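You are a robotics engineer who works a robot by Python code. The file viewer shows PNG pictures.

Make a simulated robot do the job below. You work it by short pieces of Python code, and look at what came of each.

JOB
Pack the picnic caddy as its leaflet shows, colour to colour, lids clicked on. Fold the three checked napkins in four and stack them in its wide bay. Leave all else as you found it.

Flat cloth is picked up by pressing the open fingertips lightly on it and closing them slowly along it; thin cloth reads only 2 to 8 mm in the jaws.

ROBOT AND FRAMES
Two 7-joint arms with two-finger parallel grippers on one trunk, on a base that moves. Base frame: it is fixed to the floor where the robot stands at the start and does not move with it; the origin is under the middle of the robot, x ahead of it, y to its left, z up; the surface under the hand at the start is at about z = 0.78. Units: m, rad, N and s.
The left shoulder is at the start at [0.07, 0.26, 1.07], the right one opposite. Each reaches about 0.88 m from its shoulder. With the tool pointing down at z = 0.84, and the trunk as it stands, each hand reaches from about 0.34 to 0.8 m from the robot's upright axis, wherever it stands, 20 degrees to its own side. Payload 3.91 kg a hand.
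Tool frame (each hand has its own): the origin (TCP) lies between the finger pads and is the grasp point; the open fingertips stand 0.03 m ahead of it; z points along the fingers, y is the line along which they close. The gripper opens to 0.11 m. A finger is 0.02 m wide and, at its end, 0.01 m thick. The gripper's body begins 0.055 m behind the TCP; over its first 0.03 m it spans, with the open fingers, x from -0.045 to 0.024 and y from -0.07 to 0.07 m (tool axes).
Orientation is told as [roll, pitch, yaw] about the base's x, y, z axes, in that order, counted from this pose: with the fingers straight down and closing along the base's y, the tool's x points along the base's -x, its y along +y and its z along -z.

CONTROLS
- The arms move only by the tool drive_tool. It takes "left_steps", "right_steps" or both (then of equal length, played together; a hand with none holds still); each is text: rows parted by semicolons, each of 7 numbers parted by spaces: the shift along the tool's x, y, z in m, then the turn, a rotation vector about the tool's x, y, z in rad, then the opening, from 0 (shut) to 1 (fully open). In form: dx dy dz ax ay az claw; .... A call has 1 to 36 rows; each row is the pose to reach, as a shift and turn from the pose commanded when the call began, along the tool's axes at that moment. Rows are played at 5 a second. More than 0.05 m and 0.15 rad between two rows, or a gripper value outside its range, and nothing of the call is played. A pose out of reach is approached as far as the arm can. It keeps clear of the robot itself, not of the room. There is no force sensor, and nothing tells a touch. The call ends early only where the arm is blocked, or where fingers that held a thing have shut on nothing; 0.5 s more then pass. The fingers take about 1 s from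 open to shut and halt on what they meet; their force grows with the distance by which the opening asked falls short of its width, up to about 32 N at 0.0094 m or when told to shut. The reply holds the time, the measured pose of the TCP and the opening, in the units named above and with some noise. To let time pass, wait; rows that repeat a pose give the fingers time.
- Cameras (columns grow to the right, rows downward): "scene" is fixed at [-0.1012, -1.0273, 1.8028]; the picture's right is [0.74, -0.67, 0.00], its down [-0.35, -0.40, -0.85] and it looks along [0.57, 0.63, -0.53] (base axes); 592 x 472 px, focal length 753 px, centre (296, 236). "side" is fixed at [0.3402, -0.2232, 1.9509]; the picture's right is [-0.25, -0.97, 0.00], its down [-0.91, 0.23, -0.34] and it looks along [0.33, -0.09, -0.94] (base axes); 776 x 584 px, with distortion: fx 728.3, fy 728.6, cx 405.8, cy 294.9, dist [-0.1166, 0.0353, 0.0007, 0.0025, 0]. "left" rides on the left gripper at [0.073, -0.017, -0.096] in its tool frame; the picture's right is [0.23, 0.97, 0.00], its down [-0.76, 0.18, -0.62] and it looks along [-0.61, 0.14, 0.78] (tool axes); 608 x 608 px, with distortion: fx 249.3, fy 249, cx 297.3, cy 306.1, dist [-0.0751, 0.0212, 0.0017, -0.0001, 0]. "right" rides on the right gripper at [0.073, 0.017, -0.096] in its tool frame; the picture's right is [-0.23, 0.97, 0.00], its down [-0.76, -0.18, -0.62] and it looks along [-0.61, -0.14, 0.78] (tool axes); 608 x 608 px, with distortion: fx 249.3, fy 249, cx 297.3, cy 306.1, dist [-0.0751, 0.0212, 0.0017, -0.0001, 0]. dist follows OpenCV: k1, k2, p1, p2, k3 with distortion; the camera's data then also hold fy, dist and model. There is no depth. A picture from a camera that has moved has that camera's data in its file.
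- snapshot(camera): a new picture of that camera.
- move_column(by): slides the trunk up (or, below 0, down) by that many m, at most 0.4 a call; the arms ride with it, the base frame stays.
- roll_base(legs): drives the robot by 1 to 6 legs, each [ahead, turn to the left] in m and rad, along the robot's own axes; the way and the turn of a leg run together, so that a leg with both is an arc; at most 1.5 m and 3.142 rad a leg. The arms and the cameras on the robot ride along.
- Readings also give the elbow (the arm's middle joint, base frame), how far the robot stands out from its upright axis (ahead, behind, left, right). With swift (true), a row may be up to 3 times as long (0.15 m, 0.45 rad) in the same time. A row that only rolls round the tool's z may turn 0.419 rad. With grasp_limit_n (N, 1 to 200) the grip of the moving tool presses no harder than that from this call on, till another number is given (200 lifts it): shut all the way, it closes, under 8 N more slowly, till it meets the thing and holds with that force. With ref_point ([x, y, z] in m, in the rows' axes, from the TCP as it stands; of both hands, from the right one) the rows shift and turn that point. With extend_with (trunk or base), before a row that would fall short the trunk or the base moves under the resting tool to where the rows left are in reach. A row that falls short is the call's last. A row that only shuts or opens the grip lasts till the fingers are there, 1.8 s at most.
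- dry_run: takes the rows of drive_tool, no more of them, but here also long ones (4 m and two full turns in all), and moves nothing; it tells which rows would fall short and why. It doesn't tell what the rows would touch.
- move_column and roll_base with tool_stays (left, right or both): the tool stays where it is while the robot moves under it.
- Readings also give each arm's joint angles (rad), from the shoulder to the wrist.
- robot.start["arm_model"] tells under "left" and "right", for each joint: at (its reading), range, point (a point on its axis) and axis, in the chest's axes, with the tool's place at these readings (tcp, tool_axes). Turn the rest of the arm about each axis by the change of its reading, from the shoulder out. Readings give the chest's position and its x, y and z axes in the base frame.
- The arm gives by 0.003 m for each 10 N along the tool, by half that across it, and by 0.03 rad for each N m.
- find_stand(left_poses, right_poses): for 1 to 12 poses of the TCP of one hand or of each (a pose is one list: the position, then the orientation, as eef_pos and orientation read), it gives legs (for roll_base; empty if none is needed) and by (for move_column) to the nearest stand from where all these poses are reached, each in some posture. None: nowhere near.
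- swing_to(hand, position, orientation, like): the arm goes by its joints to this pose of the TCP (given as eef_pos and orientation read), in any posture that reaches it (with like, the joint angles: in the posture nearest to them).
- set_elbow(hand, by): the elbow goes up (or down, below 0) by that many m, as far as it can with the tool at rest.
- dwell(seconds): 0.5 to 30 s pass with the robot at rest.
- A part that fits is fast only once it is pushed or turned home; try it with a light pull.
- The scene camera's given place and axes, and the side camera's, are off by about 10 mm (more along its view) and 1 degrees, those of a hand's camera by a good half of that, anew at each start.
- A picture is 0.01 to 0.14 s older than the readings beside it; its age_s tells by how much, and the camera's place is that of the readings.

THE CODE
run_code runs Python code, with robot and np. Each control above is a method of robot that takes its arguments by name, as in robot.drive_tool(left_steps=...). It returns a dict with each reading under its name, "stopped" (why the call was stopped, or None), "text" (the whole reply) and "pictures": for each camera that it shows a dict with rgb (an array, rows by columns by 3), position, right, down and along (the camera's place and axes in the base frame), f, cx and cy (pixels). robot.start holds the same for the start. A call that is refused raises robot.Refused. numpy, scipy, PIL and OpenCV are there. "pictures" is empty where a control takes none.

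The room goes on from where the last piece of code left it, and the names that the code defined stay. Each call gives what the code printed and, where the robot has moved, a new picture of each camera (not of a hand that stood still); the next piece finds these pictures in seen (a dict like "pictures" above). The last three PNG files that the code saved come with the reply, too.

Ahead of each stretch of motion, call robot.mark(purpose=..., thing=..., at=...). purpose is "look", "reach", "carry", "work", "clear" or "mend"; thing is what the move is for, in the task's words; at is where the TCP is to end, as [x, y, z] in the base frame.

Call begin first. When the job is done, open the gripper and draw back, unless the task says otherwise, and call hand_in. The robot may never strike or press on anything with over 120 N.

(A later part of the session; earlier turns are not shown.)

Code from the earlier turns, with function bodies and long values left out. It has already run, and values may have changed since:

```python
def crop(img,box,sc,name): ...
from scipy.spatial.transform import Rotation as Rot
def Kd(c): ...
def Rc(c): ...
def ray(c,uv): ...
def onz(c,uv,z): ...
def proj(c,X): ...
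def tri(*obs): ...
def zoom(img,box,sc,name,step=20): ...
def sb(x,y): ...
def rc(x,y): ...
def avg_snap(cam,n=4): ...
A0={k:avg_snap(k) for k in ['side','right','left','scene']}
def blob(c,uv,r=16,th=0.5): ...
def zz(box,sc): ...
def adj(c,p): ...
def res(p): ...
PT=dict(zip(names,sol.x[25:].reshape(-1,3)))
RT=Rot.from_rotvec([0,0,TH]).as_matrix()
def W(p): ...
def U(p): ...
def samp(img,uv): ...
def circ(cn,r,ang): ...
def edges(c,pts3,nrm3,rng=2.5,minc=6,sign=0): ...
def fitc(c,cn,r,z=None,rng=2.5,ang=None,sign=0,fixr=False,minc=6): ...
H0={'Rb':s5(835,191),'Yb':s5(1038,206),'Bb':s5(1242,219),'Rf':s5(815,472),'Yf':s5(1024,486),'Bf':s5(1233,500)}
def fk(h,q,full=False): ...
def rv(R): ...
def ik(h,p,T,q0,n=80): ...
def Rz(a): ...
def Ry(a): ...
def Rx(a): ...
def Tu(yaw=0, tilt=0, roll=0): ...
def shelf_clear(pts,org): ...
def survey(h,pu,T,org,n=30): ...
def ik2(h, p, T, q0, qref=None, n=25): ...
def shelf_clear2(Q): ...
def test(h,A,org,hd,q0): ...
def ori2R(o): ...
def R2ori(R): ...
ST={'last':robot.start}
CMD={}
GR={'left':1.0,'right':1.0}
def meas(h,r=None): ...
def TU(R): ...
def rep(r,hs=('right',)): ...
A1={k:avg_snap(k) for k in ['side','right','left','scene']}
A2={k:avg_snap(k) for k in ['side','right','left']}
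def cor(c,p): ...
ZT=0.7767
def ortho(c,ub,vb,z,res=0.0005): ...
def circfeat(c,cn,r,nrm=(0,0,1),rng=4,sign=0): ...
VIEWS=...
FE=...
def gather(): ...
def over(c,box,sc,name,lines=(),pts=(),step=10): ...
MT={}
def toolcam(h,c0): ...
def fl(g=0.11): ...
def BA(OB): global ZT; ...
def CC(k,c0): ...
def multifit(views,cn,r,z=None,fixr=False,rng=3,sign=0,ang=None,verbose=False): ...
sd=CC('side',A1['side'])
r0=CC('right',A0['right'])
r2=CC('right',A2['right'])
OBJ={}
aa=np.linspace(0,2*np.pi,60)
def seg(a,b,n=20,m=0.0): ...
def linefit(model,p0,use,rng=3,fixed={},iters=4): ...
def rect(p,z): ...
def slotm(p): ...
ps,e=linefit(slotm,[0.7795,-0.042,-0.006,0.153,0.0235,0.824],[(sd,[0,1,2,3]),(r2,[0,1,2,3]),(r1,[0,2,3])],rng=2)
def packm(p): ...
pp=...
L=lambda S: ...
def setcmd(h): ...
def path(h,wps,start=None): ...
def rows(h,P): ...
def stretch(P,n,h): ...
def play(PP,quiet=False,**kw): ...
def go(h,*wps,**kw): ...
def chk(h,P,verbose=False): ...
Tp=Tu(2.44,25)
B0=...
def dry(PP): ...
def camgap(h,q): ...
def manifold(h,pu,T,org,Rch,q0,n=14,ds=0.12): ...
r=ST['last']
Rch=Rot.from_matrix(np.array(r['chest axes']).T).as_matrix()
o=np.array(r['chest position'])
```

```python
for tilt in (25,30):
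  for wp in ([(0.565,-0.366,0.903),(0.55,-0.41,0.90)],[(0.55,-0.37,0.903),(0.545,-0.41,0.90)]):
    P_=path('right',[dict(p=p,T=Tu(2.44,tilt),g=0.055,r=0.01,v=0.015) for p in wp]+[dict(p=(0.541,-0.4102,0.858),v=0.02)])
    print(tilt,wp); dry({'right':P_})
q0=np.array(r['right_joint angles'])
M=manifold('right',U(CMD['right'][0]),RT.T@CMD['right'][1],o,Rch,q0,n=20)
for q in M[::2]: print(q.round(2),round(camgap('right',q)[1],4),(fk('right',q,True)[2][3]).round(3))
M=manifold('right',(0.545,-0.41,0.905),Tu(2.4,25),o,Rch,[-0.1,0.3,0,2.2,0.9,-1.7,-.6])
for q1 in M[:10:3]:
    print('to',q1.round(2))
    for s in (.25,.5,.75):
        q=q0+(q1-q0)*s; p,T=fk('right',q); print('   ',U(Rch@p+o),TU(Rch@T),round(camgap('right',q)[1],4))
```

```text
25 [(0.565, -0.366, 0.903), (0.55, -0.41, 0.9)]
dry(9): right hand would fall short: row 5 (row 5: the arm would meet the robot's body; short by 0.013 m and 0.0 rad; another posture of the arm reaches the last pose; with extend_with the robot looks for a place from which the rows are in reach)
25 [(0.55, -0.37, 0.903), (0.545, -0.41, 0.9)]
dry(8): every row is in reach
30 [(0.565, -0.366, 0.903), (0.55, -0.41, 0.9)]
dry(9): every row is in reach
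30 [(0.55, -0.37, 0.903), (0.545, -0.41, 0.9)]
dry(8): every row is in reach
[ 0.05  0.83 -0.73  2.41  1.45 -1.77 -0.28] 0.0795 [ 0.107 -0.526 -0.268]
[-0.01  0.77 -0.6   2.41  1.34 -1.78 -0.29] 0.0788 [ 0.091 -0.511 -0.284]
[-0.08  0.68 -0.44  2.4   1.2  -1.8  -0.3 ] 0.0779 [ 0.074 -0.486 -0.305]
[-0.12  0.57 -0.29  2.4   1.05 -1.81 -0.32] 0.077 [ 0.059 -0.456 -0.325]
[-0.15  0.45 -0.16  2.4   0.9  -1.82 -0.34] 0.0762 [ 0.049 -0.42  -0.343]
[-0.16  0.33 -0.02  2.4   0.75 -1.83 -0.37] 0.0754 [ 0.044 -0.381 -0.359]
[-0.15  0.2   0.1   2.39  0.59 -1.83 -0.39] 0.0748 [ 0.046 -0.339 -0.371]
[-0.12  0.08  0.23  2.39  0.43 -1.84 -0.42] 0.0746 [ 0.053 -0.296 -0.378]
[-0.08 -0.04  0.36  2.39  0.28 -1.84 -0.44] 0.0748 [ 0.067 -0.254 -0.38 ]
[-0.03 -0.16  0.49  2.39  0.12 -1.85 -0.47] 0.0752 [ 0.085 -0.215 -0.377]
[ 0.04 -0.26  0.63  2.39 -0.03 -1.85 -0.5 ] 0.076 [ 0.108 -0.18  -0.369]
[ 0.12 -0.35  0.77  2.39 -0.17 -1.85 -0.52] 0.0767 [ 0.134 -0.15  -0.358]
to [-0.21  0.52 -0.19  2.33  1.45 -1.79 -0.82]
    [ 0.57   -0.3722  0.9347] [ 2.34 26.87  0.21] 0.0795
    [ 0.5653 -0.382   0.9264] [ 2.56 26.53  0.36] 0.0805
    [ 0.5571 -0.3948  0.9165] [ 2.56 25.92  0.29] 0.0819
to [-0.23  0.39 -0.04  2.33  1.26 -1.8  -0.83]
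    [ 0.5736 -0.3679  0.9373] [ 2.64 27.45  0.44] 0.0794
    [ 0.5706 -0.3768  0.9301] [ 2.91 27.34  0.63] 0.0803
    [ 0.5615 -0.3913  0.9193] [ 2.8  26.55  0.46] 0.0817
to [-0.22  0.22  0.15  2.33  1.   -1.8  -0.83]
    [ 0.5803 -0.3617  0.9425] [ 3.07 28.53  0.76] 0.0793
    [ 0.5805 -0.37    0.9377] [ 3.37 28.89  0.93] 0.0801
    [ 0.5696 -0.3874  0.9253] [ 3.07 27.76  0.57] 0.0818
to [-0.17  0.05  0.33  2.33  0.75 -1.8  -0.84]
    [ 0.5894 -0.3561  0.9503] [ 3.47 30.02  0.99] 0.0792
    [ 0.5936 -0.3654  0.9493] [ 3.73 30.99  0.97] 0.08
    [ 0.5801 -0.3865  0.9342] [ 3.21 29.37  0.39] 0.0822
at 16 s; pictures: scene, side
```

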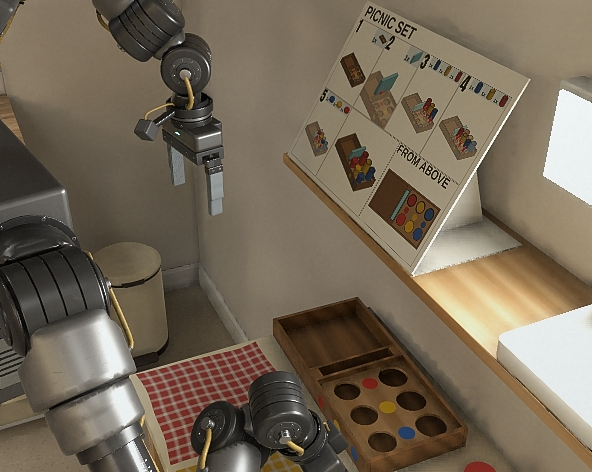

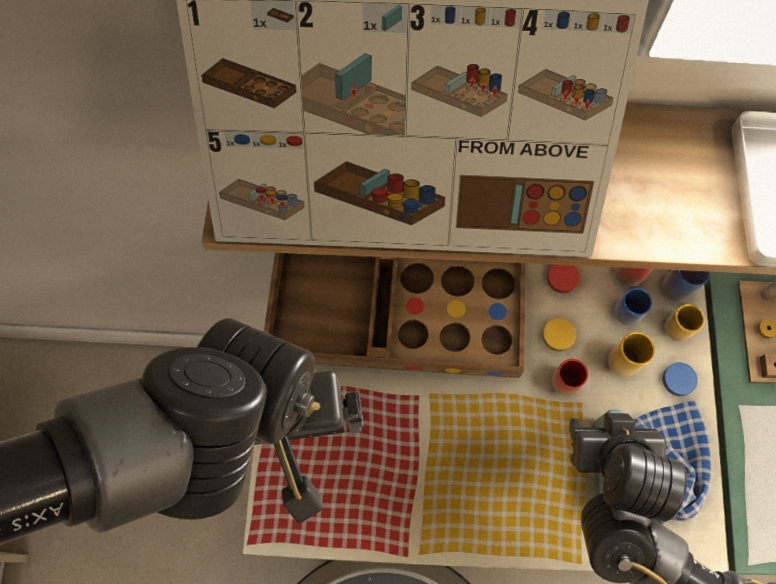

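```python
def play(PP,quiet=False,test=True,**kw):
    if test and not dry(PP): raise RuntimeError('not in reach')
    n=max(len(P) for P in PP.values()); PP={h:stretch(P,n,h) for h,P in PP.items()}
    k=int(np.ceil(n/36)); cuts=np.linspace(0,n,k+1).round().astype(int); bad=False
    for a,b in zip(cuts[:-1],cuts[1:]):
        r=robot.drive_tool(**{h+'_steps':rows(h,P[a:b]) for h,P in PP.items()},**kw)
        for h,P in PP.items(): CMD[h]=(P[b-1][0],P[b-1][1]); GR[h]=P[b-1][2]
        ST['last']=r
        bad=bool(r['stopped']) or any('out of reach' in x for x in r)
        if bad: break
    if not quiet or bad: rep(r,tuple(PP))
    extra=[l for l in r['text'].split('\n') if not l.startswith(('clock','left_','right_','trunk travel','robot x','stands','chest'))]
    if extra: print(extra)
    if bad:
        for h in PP: setcmd(h)
        raise RuntimeError('stopped: %s'%r['stopped'])
    return r
def grip(h,g,n=1,**kw):
    r=play({h:[(CMD[h][0],CMD[h][1],g/0.11)]*n},test=False,**kw); return r[h+'_finger_gap']
robot.mark(purpose='reach',thing='cool pack',at=W((0.541,-0.4102,0.858)).tolist())
go('right',dict(p=(0.55,-0.37,0.906),T=Tp,g=0.055,r=0.01,v=0.015),dict(p=(0.545,-0.41,0.902),r=0.008,v=0.015),dict(p=(0.541,-0.4102,0.858),v=0.02))
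B1=avg_snap('right',2)
over(CC('right',B1),(100,0,500,420),2.5,'a.png',L(packm(pp)))
```

```text
dry(8): every row is in reach
t 18.2 stopped None chest [ 0.1246 -0.0706  1.3102] base [0.0971, -0.1067, -0.115]
  right uvz [ 0.54   -0.4105  0.8583] yaw/tilt/roll [ 2.43 24.98  0.29] gap 0.0554 q [-0.182, 0.155, 0.122, 2.197, 1.408, -1.707, -1.271] elb [ 0.2213 -0.3795  0.938 ] ('err', array([-0.001 , -0.0003,  0.0003]))
["right joints allow a turn about the tool's z of: [4.189, -1.745]"]
at 18 s; pictures: scene, right, side, a.png
```

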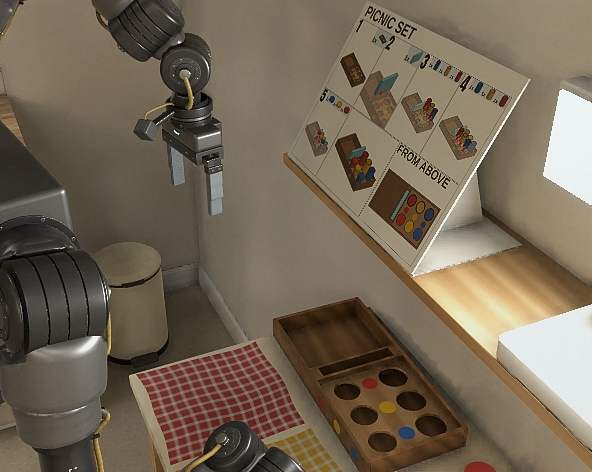

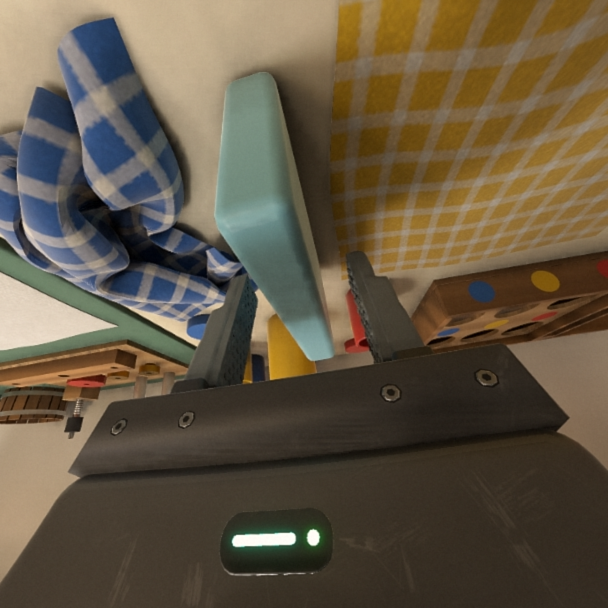

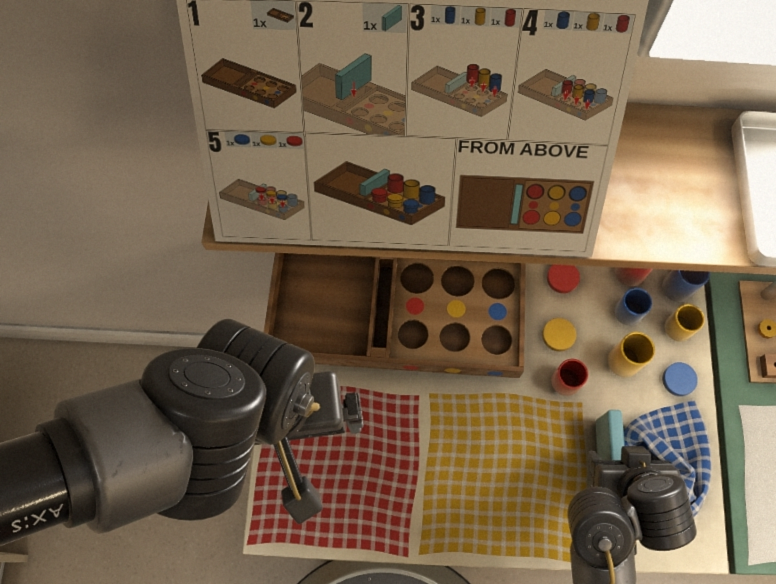

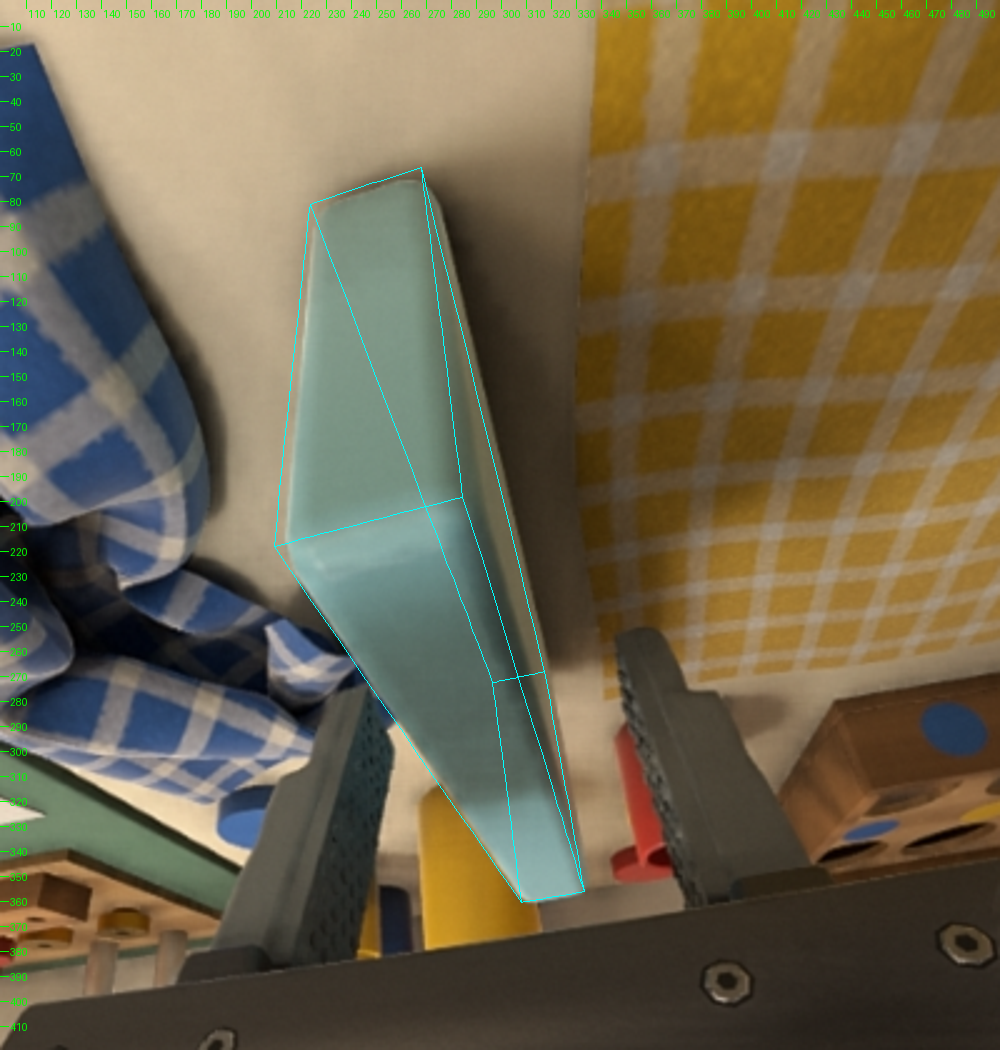

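```python
print(grip('right',0.0,grasp_limit_n=25))
B2=avg_snap('right',2)
P_=path('right',[dict(p=(0.545,-0.405,0.885),r=0.02,v=0.02),dict(p=(0.575,-0.26,0.915),T=Tu(1,25),r=0.06),dict(p=(0.70,-0.08,0.918),T=Tu(-0.39,25),r=0.05),dict(p=(0.777,-0.0417,0.912))])
chk('right',P_)
robot.mark(purpose='carry',thing='cool pack',at=W((0.777,-0.0417,0.864)).tolist())
play({'right':P_})
B3=avg_snap('right',3)
def held(X,cA,cB): # points rigid with the hand: from camera pose A to camera pose B
    return (np.array(X)-cA['position'])@Rc(cA)@Rc(cB).T+cB['position']
over(CC('right',B3),(150,30,450,380),3.5,'a.png',[held(l,CC('right',B2),CC('right',B3)) for l in L(packm(pp))]+L(slotm(ps)))
```

```text
t 19.9 stopped None chest [ 0.1247 -0.0705  1.3101] base [0.0971, -0.1067, -0.115]
  right uvz [ 0.5405 -0.4108  0.8583] yaw/tilt/roll [ 2.49 24.69  0.  ] gap 0.0218 q [-0.185, 0.164, 0.112, 2.196, 1.398, -1.705, -1.25] elb [ 0.2213 -0.3827  0.938 ] ('err', array([-0.0005, -0.0006,  0.0003]))
["right joints allow a turn about the tool's z of: [4.189, -1.745]"]
0.0218
rows 14 bad [] margin 0.18 shelf 0.038 elbow z 0.93
dry(14): every row is in reach
t 23.0 stopped None chest [ 0.1251 -0.0703  1.31  ] base [0.0971, -0.1067, -0.115]
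  right uvz [ 0.7767 -0.042   0.9123] yaw/tilt/roll [-0.6  24.81  0.17] gap 0.0218 q [0.597, -0.024, -0.583, 1.374, 0.281, -1.578, 0.49] elb [ 0.4692 -0.2379  1.012 ] ('err', array([-0.0003, -0.0003,  0.0003]))
["right joints allow a turn about the tool's z of: [2.269, -6.283]"]
at 23 s; pictures: scene, right, side, a.png
```

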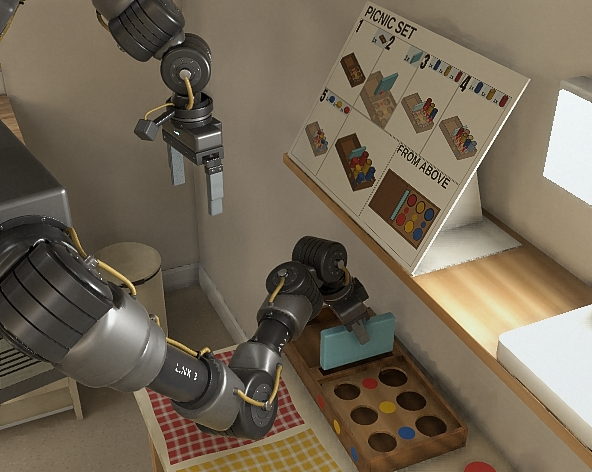

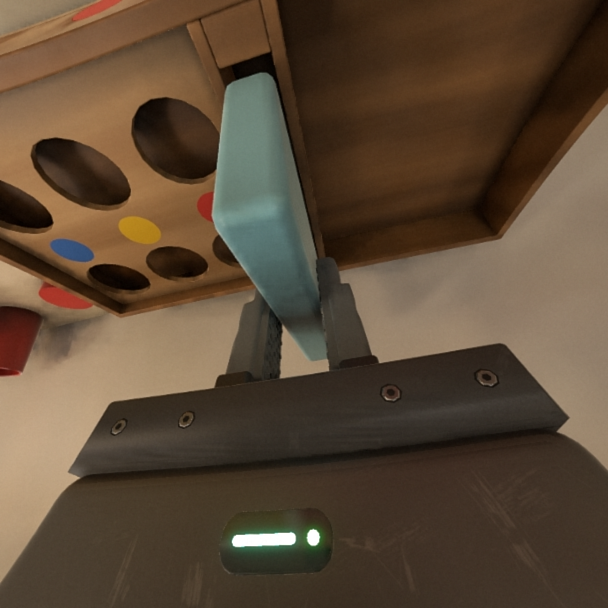

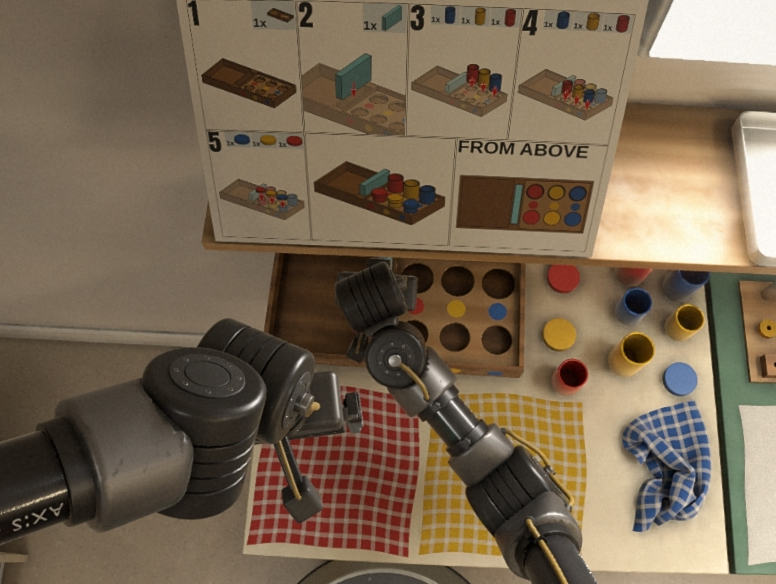

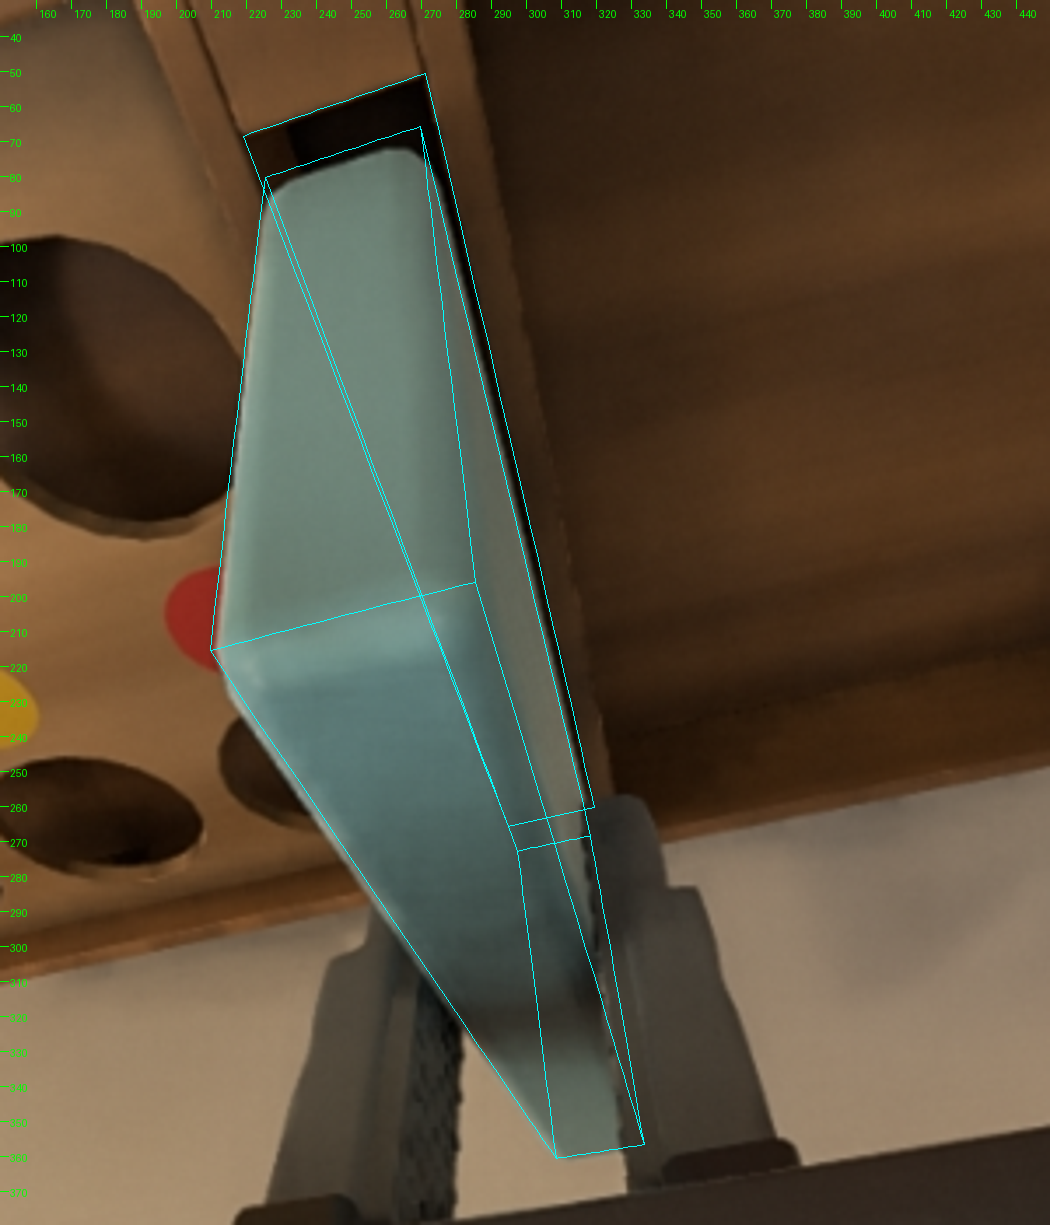

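```python
def rboxm(p,c,rr):
    # silhouette lines of a rounded box: inner box edges pushed outward across the view ray
    q=np.array(p); q[3]-=2*rr; q[4]-=2*rr; q[5]-=rr; q[6]+=rr
    S=packm(q); cen=np.mean([a for a,b in S],0); out=[]
    for a,b in S:
        nn=np.cross(b-a,a-c['position']); nn/=np.linalg.norm(nn); nn*=np.sign(nn@(a-cen)); out.append((a+rr*nn,b+rr*nn))
    return out
c3=CC('right',B3); c1=CC('right',B1); c2=CC('right',B2); sc_=CC('scene',avg_snap('scene',3))
for rr_ in (0.003,0.004):
    vs=[(sd,[0,1,6,10]),(r0,[0,1,6,10]),(r2,[10,(6,.1,.25)]),(CC('right',B0),[(0,.5,.9),1,10,(6,.1,.5)]),(c1,[(0,.05,.5),8,7,6,10])]
    m=lambda p:sum([rboxm(p,c,rr_) for c,_ in vs],[])
    use=[(c,[(i+12*k) if not isinstance(i,tuple) else (i[0]+12*k,)+i[1:] for i in ids]) for k,(c,ids) in enumerate(vs)]
    p1,e=linefit(m,pp,use,rng=3); print(rr_,'on table',p1,e)
    p0=p1+[0.783-0.546,-0.0417+0.41,-0.05,0,0,0.054,0.054]
    vs=[(c3,[(0,.05,.3),8,7,(6,.3,.9)]),(sc_,[8,9,4,1,3,(2,.05,.25),(2,.75,.95)])]
    use=[(c,[(i+12*k) if not isinstance(i,tuple) else (i[0]+12*k,)+i[1:] for i in ids]) for k,(c,ids) in enumerate(vs)]
    p0[0]=0.783
    p2,e=linefit(m,p0,use[:1],rng=4,fixed={k:(p0[k],1e-5) for k in (3,4,5,6)}); print('   held',p2,e)
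print('slot',linefit(slotm,ps,[(c3,[(2,.3,.95),3])],rng=3,fixed={k:(ps[k],1e-5) for k in (3,4,5)}),ps)
over(sc_,(300,290,420,400),8,'a.png',L(packm(p2))+L(slotm(ps)))
```

```text
0.003 on table [ 0.546  -0.4091  0.0448  0.1491  0.0215  0.8633  0.7799] 0.18
   held [ 0.7826 -0.0416 -0.008   0.1491  0.0215  0.9173  0.8339] 0.15
0.004 on table [ 0.5461 -0.4092  0.0457  0.1496  0.0218  0.8635  0.7794] 0.18
   held [ 0.7828 -0.0418 -0.0063  0.1496  0.0218  0.9175  0.8334] 0.15
slot (array([ 0.7831, -0.0433, -0.0085,  0.1531,  0.0239,  0.8227]), 0.04) [ 0.783  -0.0417 -0.0068  0.1531  0.0239  0.8227]
at 23 s; pictures: a.png
```

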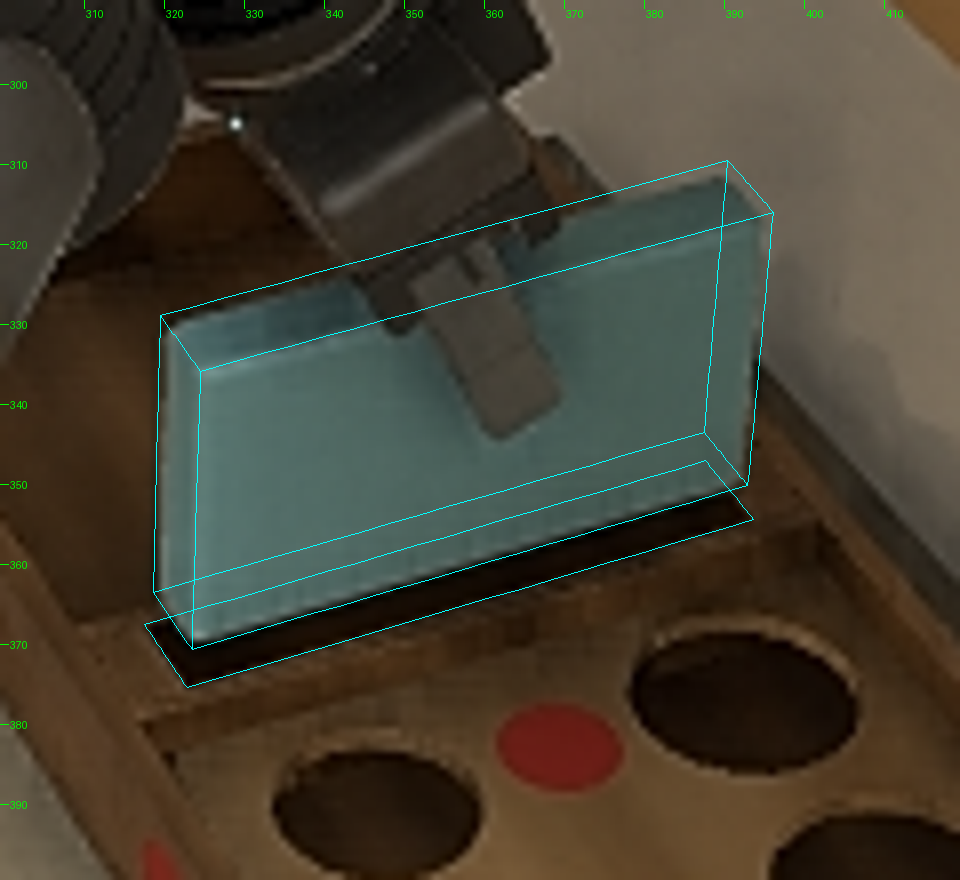

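```python
go('right',dict(p=(0.7773,-0.0418,0.895),v=0.006,r=0.002),dict(p=(0.7773,-0.0418,0.8635),v=0.012))
B4=avg_snap('right',2); c4=CC('right',B4)
over(c4,(100,0,450,380),3,'a.png',[held(l,c3,c4) for l in L(packm(p2))]+L(slotm(ps)))
```

```text
dry(6): every row is in reach
t 24.6 stopped None chest [ 0.1242 -0.0704  1.3101] base [0.0971, -0.1067, -0.115]
  right uvz [ 0.7772 -0.0423  0.8661] yaw/tilt/roll [-0.66 24.92  0.23] gap 0.0219 q [0.562, -0.044, -0.567, 1.26, 0.274, -1.44, 0.492] elb [ 0.4572 -0.2335  1.005 ] ('err', array([-0.0001, -0.0005,  0.0026]))
["right joints allow a turn about the tool's z of: [1.396, -6.109]"]
at 25 s; pictures: scene, right, side, a.png
```

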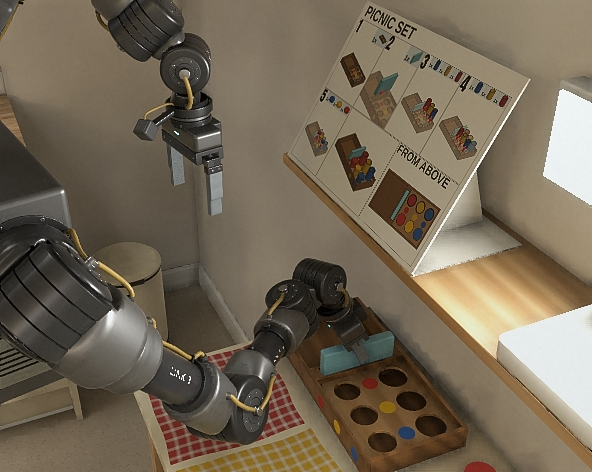

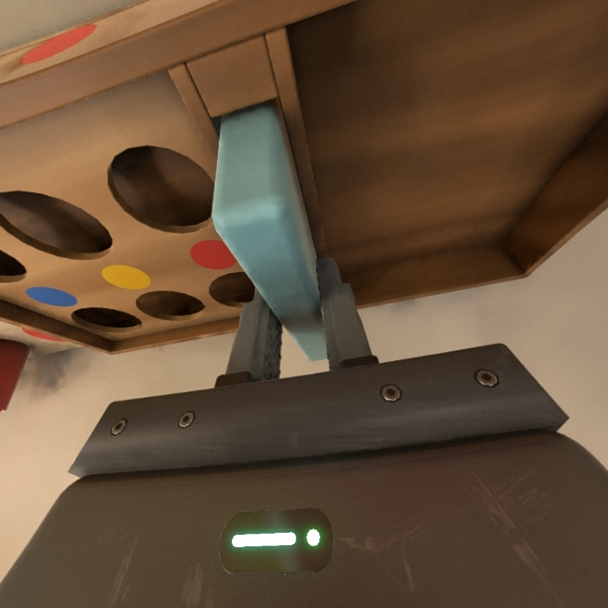

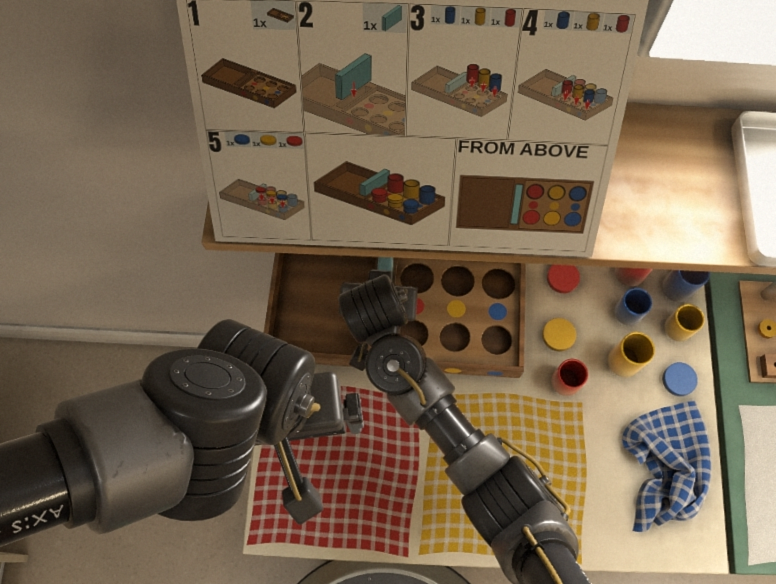

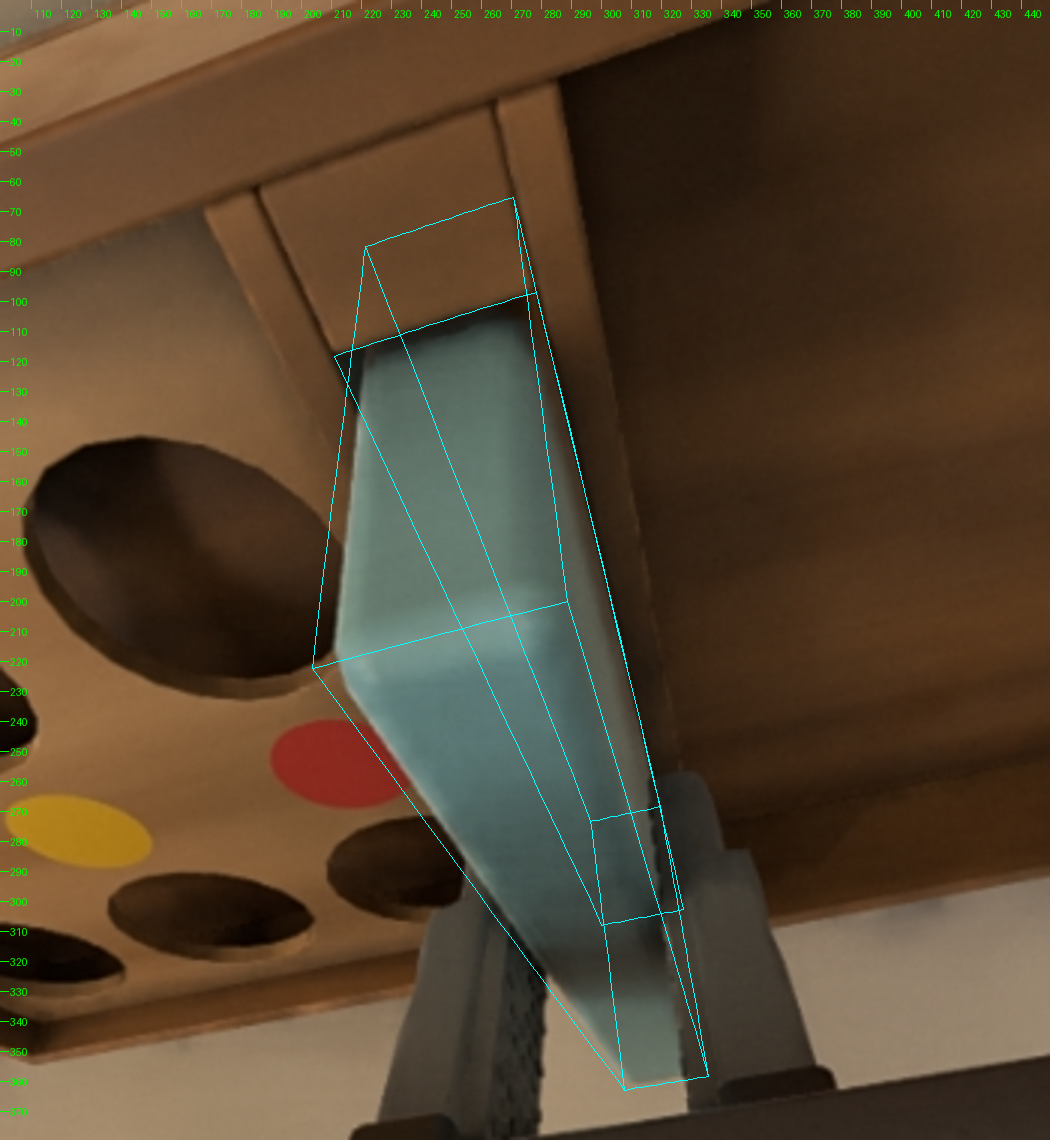

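```python
cB0=CC('right',B0)
VIEWS+= [('right',B0),('right',B3)]
OB=gather(); BA(OB)
sd=CC('side',A1['side']); r0=CC('right',A0['right']); r1=CC('right',A1['right']); r2=CC('right',A2['right']); cB0=CC('right',B0); c3=CC('right',B3); c4=CC('right',B4)
for n in FE: print(n,U(PT[n]),list(OB.get(n,{})))
for n in ['potR','potB','potY','cupY','lidR','lidY','lidB']:
    f=multifit([sd,r2,r1],*OBJ[n],rng=2); OBJ[n]=f[:2]; print(n,U(f[0]),f[1:])
z=OBJ['cupY'][0][2]; ri=OBJ['cupY'][1]
x=tri((r1,(131,339.5)),(cB0,(269,345.5)))[0]; print(U(x)); x[2]=z
f=multifit([r1,cB0,r0],x,ri,z=z,fixr=True,rng=2,sign=1); OBJ['cupR']=f[:2]; print('cupR',U(f[0]),f[1:])
x=tri((r2,(131.5,319)),(sd,(694,268)))[0]; print(U(x)); x[2]=z
f=multifit([sd,r2,r1],x,ri,z=z,fixr=True,rng=2,sign=1); OBJ['cupB']=f[:2]; print('cupB',U(f[0]),f[1:])
for k in H0:
    f=multifit([sd],*OBJ[k],sign=1,z=PT['dotY'][2]-0.0004); OBJ[k]=f[:2]; print(k,U(f[0]),f[1:])
def cyl(n,ro,zb=None):
    cn=OBJ[n][0]; return [circ(cn,OBJ[n][1],aa),circ(cn,ro,aa),circ([cn[0],cn[1],ZT if zb is None else zb],ro,aa)]
CY=sum([cyl(n,0.026) for n in('cupR','cupB','cupY')],[])
over(r1,(30,245,160,355),8,'a.png',CY); over(cB0,(230,280,300,360),9,'b.png',CY); over(sd,(600,255,720,380),8,'c.png',CY)
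```

```text
code16:15: RuntimeWarning: overflow encountered in cast
  return cv2.remap(c['rgb'],X.reshape(len(us),-1).astype(np.float32),Yp.reshape(len(us),-1).astype(np.float32),cv2.INTER_CUBIC)
cost 17.64164244816625 438 ZT 0.7782818383096877 +- 0.0007748042211089685 fg [-0.0006  0.0005 -0.0002] [27, 11, 25, 18, 9, 12, 14, 24, 13, 2]
[[ 0.0013  0.0034  0.0081 -0.0019  0.0019  0.0056]
 [-0.0005  0.0065 -0.0006  0.0029  0.0063 -0.0007]
 [-0.0023 -0.0029 -0.0013  0.0044  0.0041  0.0077]
 [-0.006   0.0014  0.0003 -0.0022 -0.0165 -0.0002]]
[[0.0003 0.0005 0.0008 0.0018 0.0012 0.001 ]
 [0.0003 0.0005 0.0009 0.0015 0.0013 0.0012]]
dotR [ 0.7843 -0.0947  0.8107] [0, 1, 2, 3, 4, 8]
dotY [ 0.784  -0.1627  0.8107] [0, 1, 2, 3, 4, 5, 6, 8, 9]
dotB [ 0.7834 -0.2307  0.8108] [0, 1, 2, 3, 4, 6, 7, 8, 9]
fR [ 0.6821 -0.0939  0.8025] [3, 4, 5, 8]
fY [ 0.6816 -0.162   0.8025] [2, 3, 4, 5, 7, 8]
fB [ 0.6812 -0.2299  0.8025] [1, 2, 3, 4, 8]
potR [ 0.6797 -0.3484  0.8367] (np.float64(0.02071172148123365), [65, 69, 72], 0.15)
potB [ 0.806  -0.4561  0.8369] (np.float64(0.02049565245047107), [69, 72, 72], 0.2)
potY [ 0.7836 -0.5418  0.836 ] (np.float64(0.020639425461346207), [72, 71, 68], 0.2)
cupY [ 0.7195 -0.4454  0.8607] (np.float64(0.023576320719638482), [72, 72, 57], 0.15)
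lidR [ 0.8613 -0.3449  0.7908] (np.float64(0.02706951015409028), [51, 70, 52], 0.11)
lidY [ 0.7581 -0.3371  0.7908] (np.float64(0.027023519730031722), [72, 72, 72], 0.11)
lidB [ 0.6937 -0.5373  0.7913] (np.float64(0.0271539933082916), [69, 70, 31], 0.09)
[ 0.8846 -0.4637  0.8595]
cupR [ 0.8816 -0.4621  0.8607] (np.float64(0.023576320719638482), [61, 72, 46], 0.18)
[ 0.8605 -0.5473  0.8578]
cupB [ 0.8576 -0.5458  0.8607] (np.float64(0.023576320719638482), [30, 70, 62], 0.19)
Rb [ 0.8335 -0.0954  0.8103] (np.float64(0.02721862453028737), [72], 0.18)
Yb [ 0.8329 -0.163   0.8103] (np.float64(0.0272506200344753), [72], 0.16)
Bb [ 0.8326 -0.2307  0.8103] (np.float64(0.02730616202072116), [72], 0.11)
Rf [ 0.7358 -0.0945  0.8103] (np.float64(0.024478495445754943), [72], 0.12)
Yf [ 0.7354 -0.1623  0.8103] (np.float64(0.024540602639414023), [72], 0.08)
Bf [ 0.7351 -0.2301  0.8103] (np.float64(0.02462341941634765), [72], 0.1)
at 25 s; pictures: a.png, b.png, c.png
```

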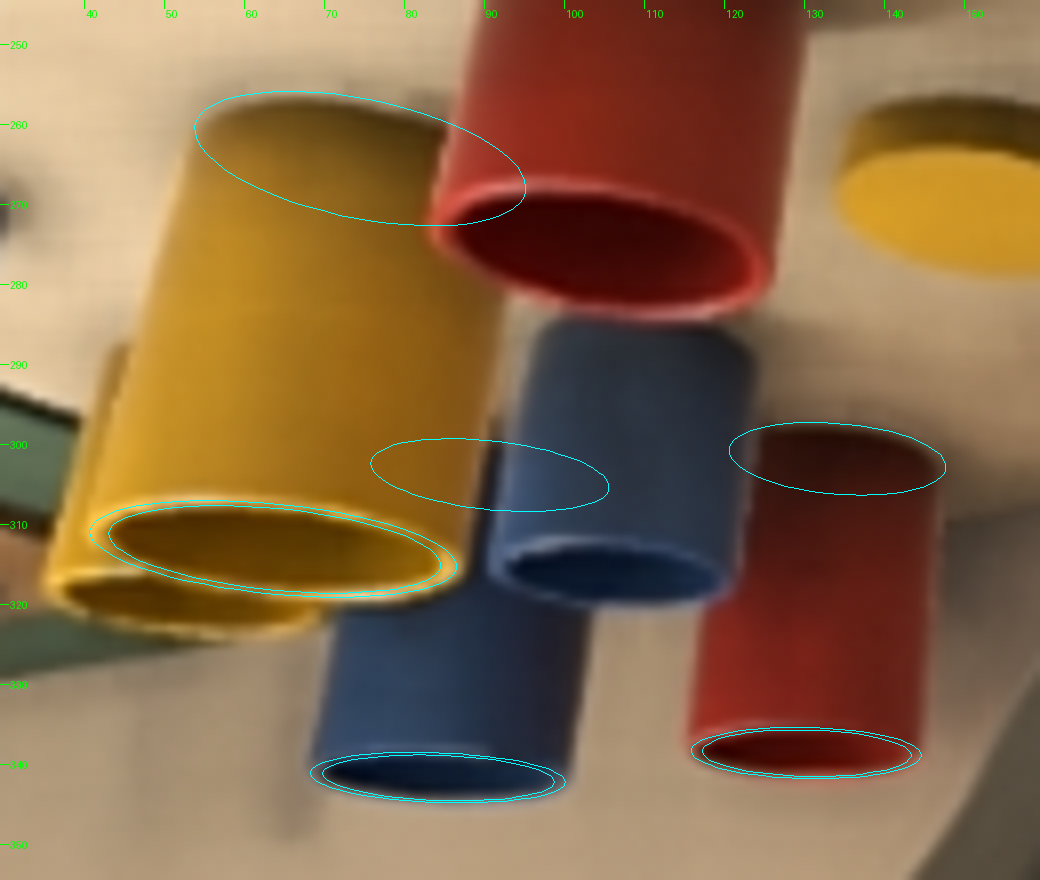

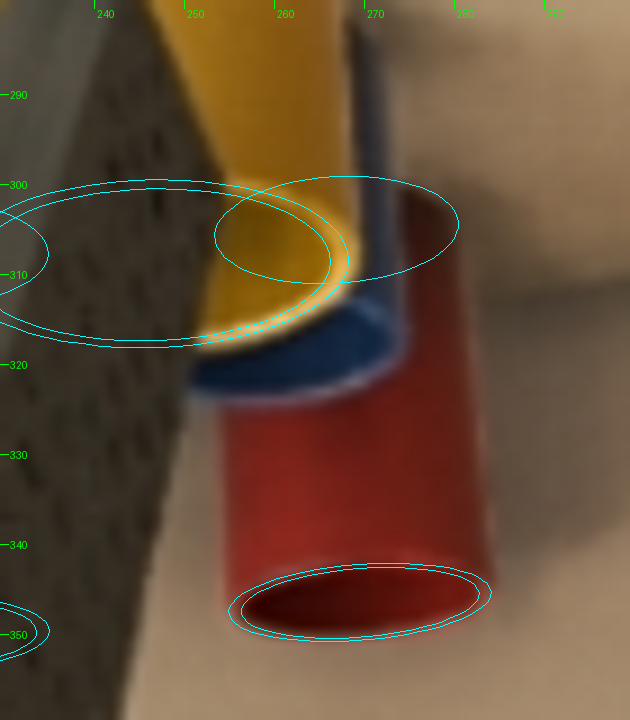

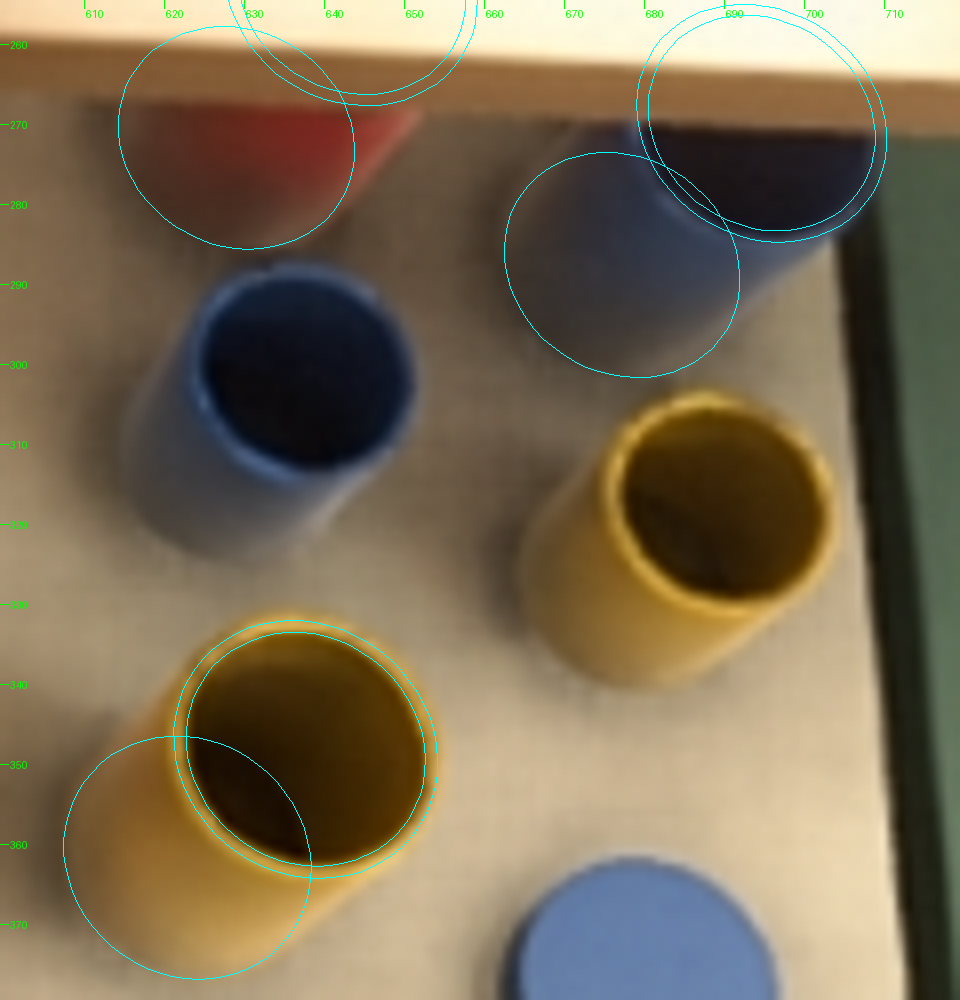

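```python
tc=toolcam('right',A1['right'])
def onx(c,uv,x):
    v=ray(c,uv); o=np.array(c['position']); return o+v*((x-o[0])/v[:,0])[:,None]
f_=zz((110,220),3.6)
print(onx(tc,[f_(1027,86),f_(1075,77),f_(1100,83),f_(1154,158),f_(1218,161),f_(1290,243),f_(1445,398)],0.0095))
print(onx(tc,[f_(340,232),f_(300,240),f_(240,340),f_(205,355),f_(140,465),f_(50,603)],0.0095))
zoom(A2['right']['rgb'],(380,225,540,365),8,'a.png',10)
```

```text
[[ 0.0095  0.0553  0.0294]
 [ 0.0095  0.0623  0.0292]
 [ 0.0095  0.0647  0.0259]
 [ 0.0095  0.0632  0.004 ]
 [ 0.0095  0.0696  0.0007]
 [ 0.0095  0.0689 -0.017 ]
 [ 0.0095  0.0695 -0.0411]]
[[ 0.0095 -0.0555  0.0295]
 [ 0.0095 -0.063   0.0299]
 [ 0.0095 -0.0636  0.004 ]
 [ 0.0095 -0.0685  0.0021]
 [ 0.0095 -0.0684 -0.0191]
 [ 0.0095 -0.0696 -0.0391]]
at 25 s; pictures: a.png
```

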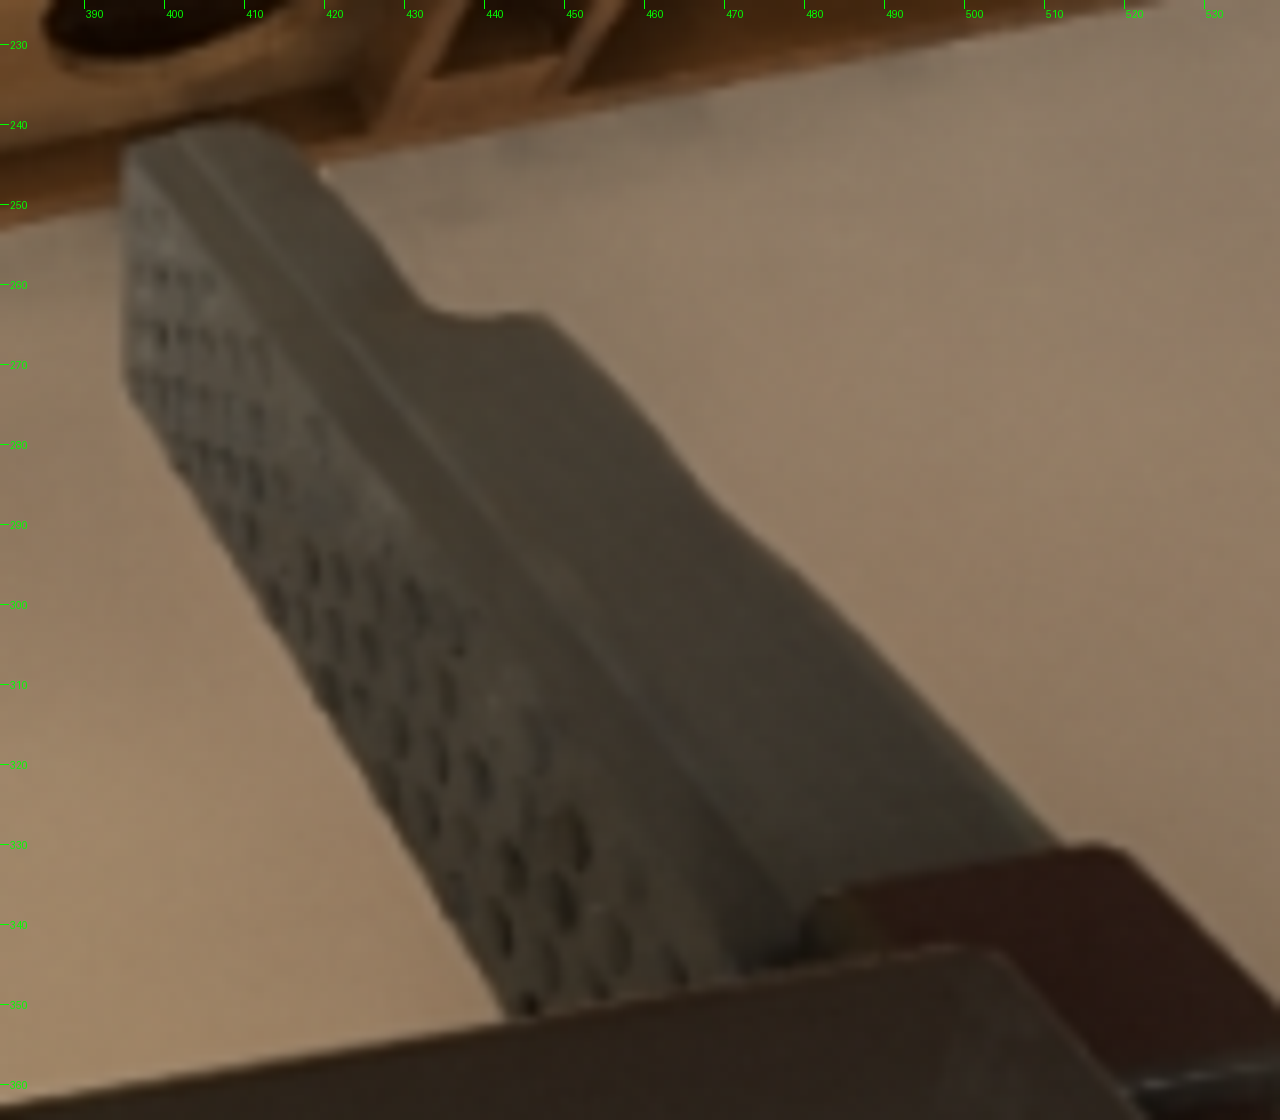

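```python
T25=Tu(0,25)
def gp(n,dz=0.010,du=-0.009): return U(OBJ[n][0])+[du,0,dz]
robot.mark(purpose='clear',thing='cool pack',at=W((0.777,-0.042,0.915)).tolist())
go('right',dict(p=(0.7773,-0.0418,0.866),g=0.042,n=2),quiet=True,test=False)
g=gp('cupR')
robot.mark(purpose='reach',thing='red cup',at=W(g).tolist())
P_=path('right',[dict(p=(0.777,-0.042,0.918),r=0.008,v=0.025),dict(p=(g[0]-0.005,g[1],0.918),T=T25,g=0.068,r=0.02),dict(p=g,v=0.018)])
chk('right',P_); play({'right':P_})
c=CC('right',avg_snap('right',3))
f=multifit([c],*OBJ['cupR'],z=OBJ['cupR'][0][2],rng=5,sign=1); print(U(f[0]),f[1:])
over(c,(150,130,450,400),4,'a.png',cyl('cupR',0.026))
```

```text
["right joints allow a turn about the tool's z of: [1.396, -6.109]"]
rows 16 bad [] margin 0.37 shelf 0.031 elbow z 0.99
dry(16): every row is in reach
t 29.3 stopped None chest [ 0.1248 -0.0707  1.31  ] base [0.0971, -0.1067, -0.115]
  right uvz [ 0.8718 -0.4639  0.8702] yaw/tilt/roll [-0.26 24.81  0.11] gap 0.0678 q [0.628, 0.234, 0.515, 1.052, -0.094, -1.299, -0.271] elb [ 0.4973 -0.3635  1.031 ] ('err', array([-0.0008, -0.0018, -0.0005]))
["right joints allow a turn about the tool's z of: [5.76, -5.411]"]
[ 0.8803 -0.4613  0.8607] (np.float64(0.02386053067864794), [71], 0.1)
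at 29 s; pictures: scene, right, side, a.png
```

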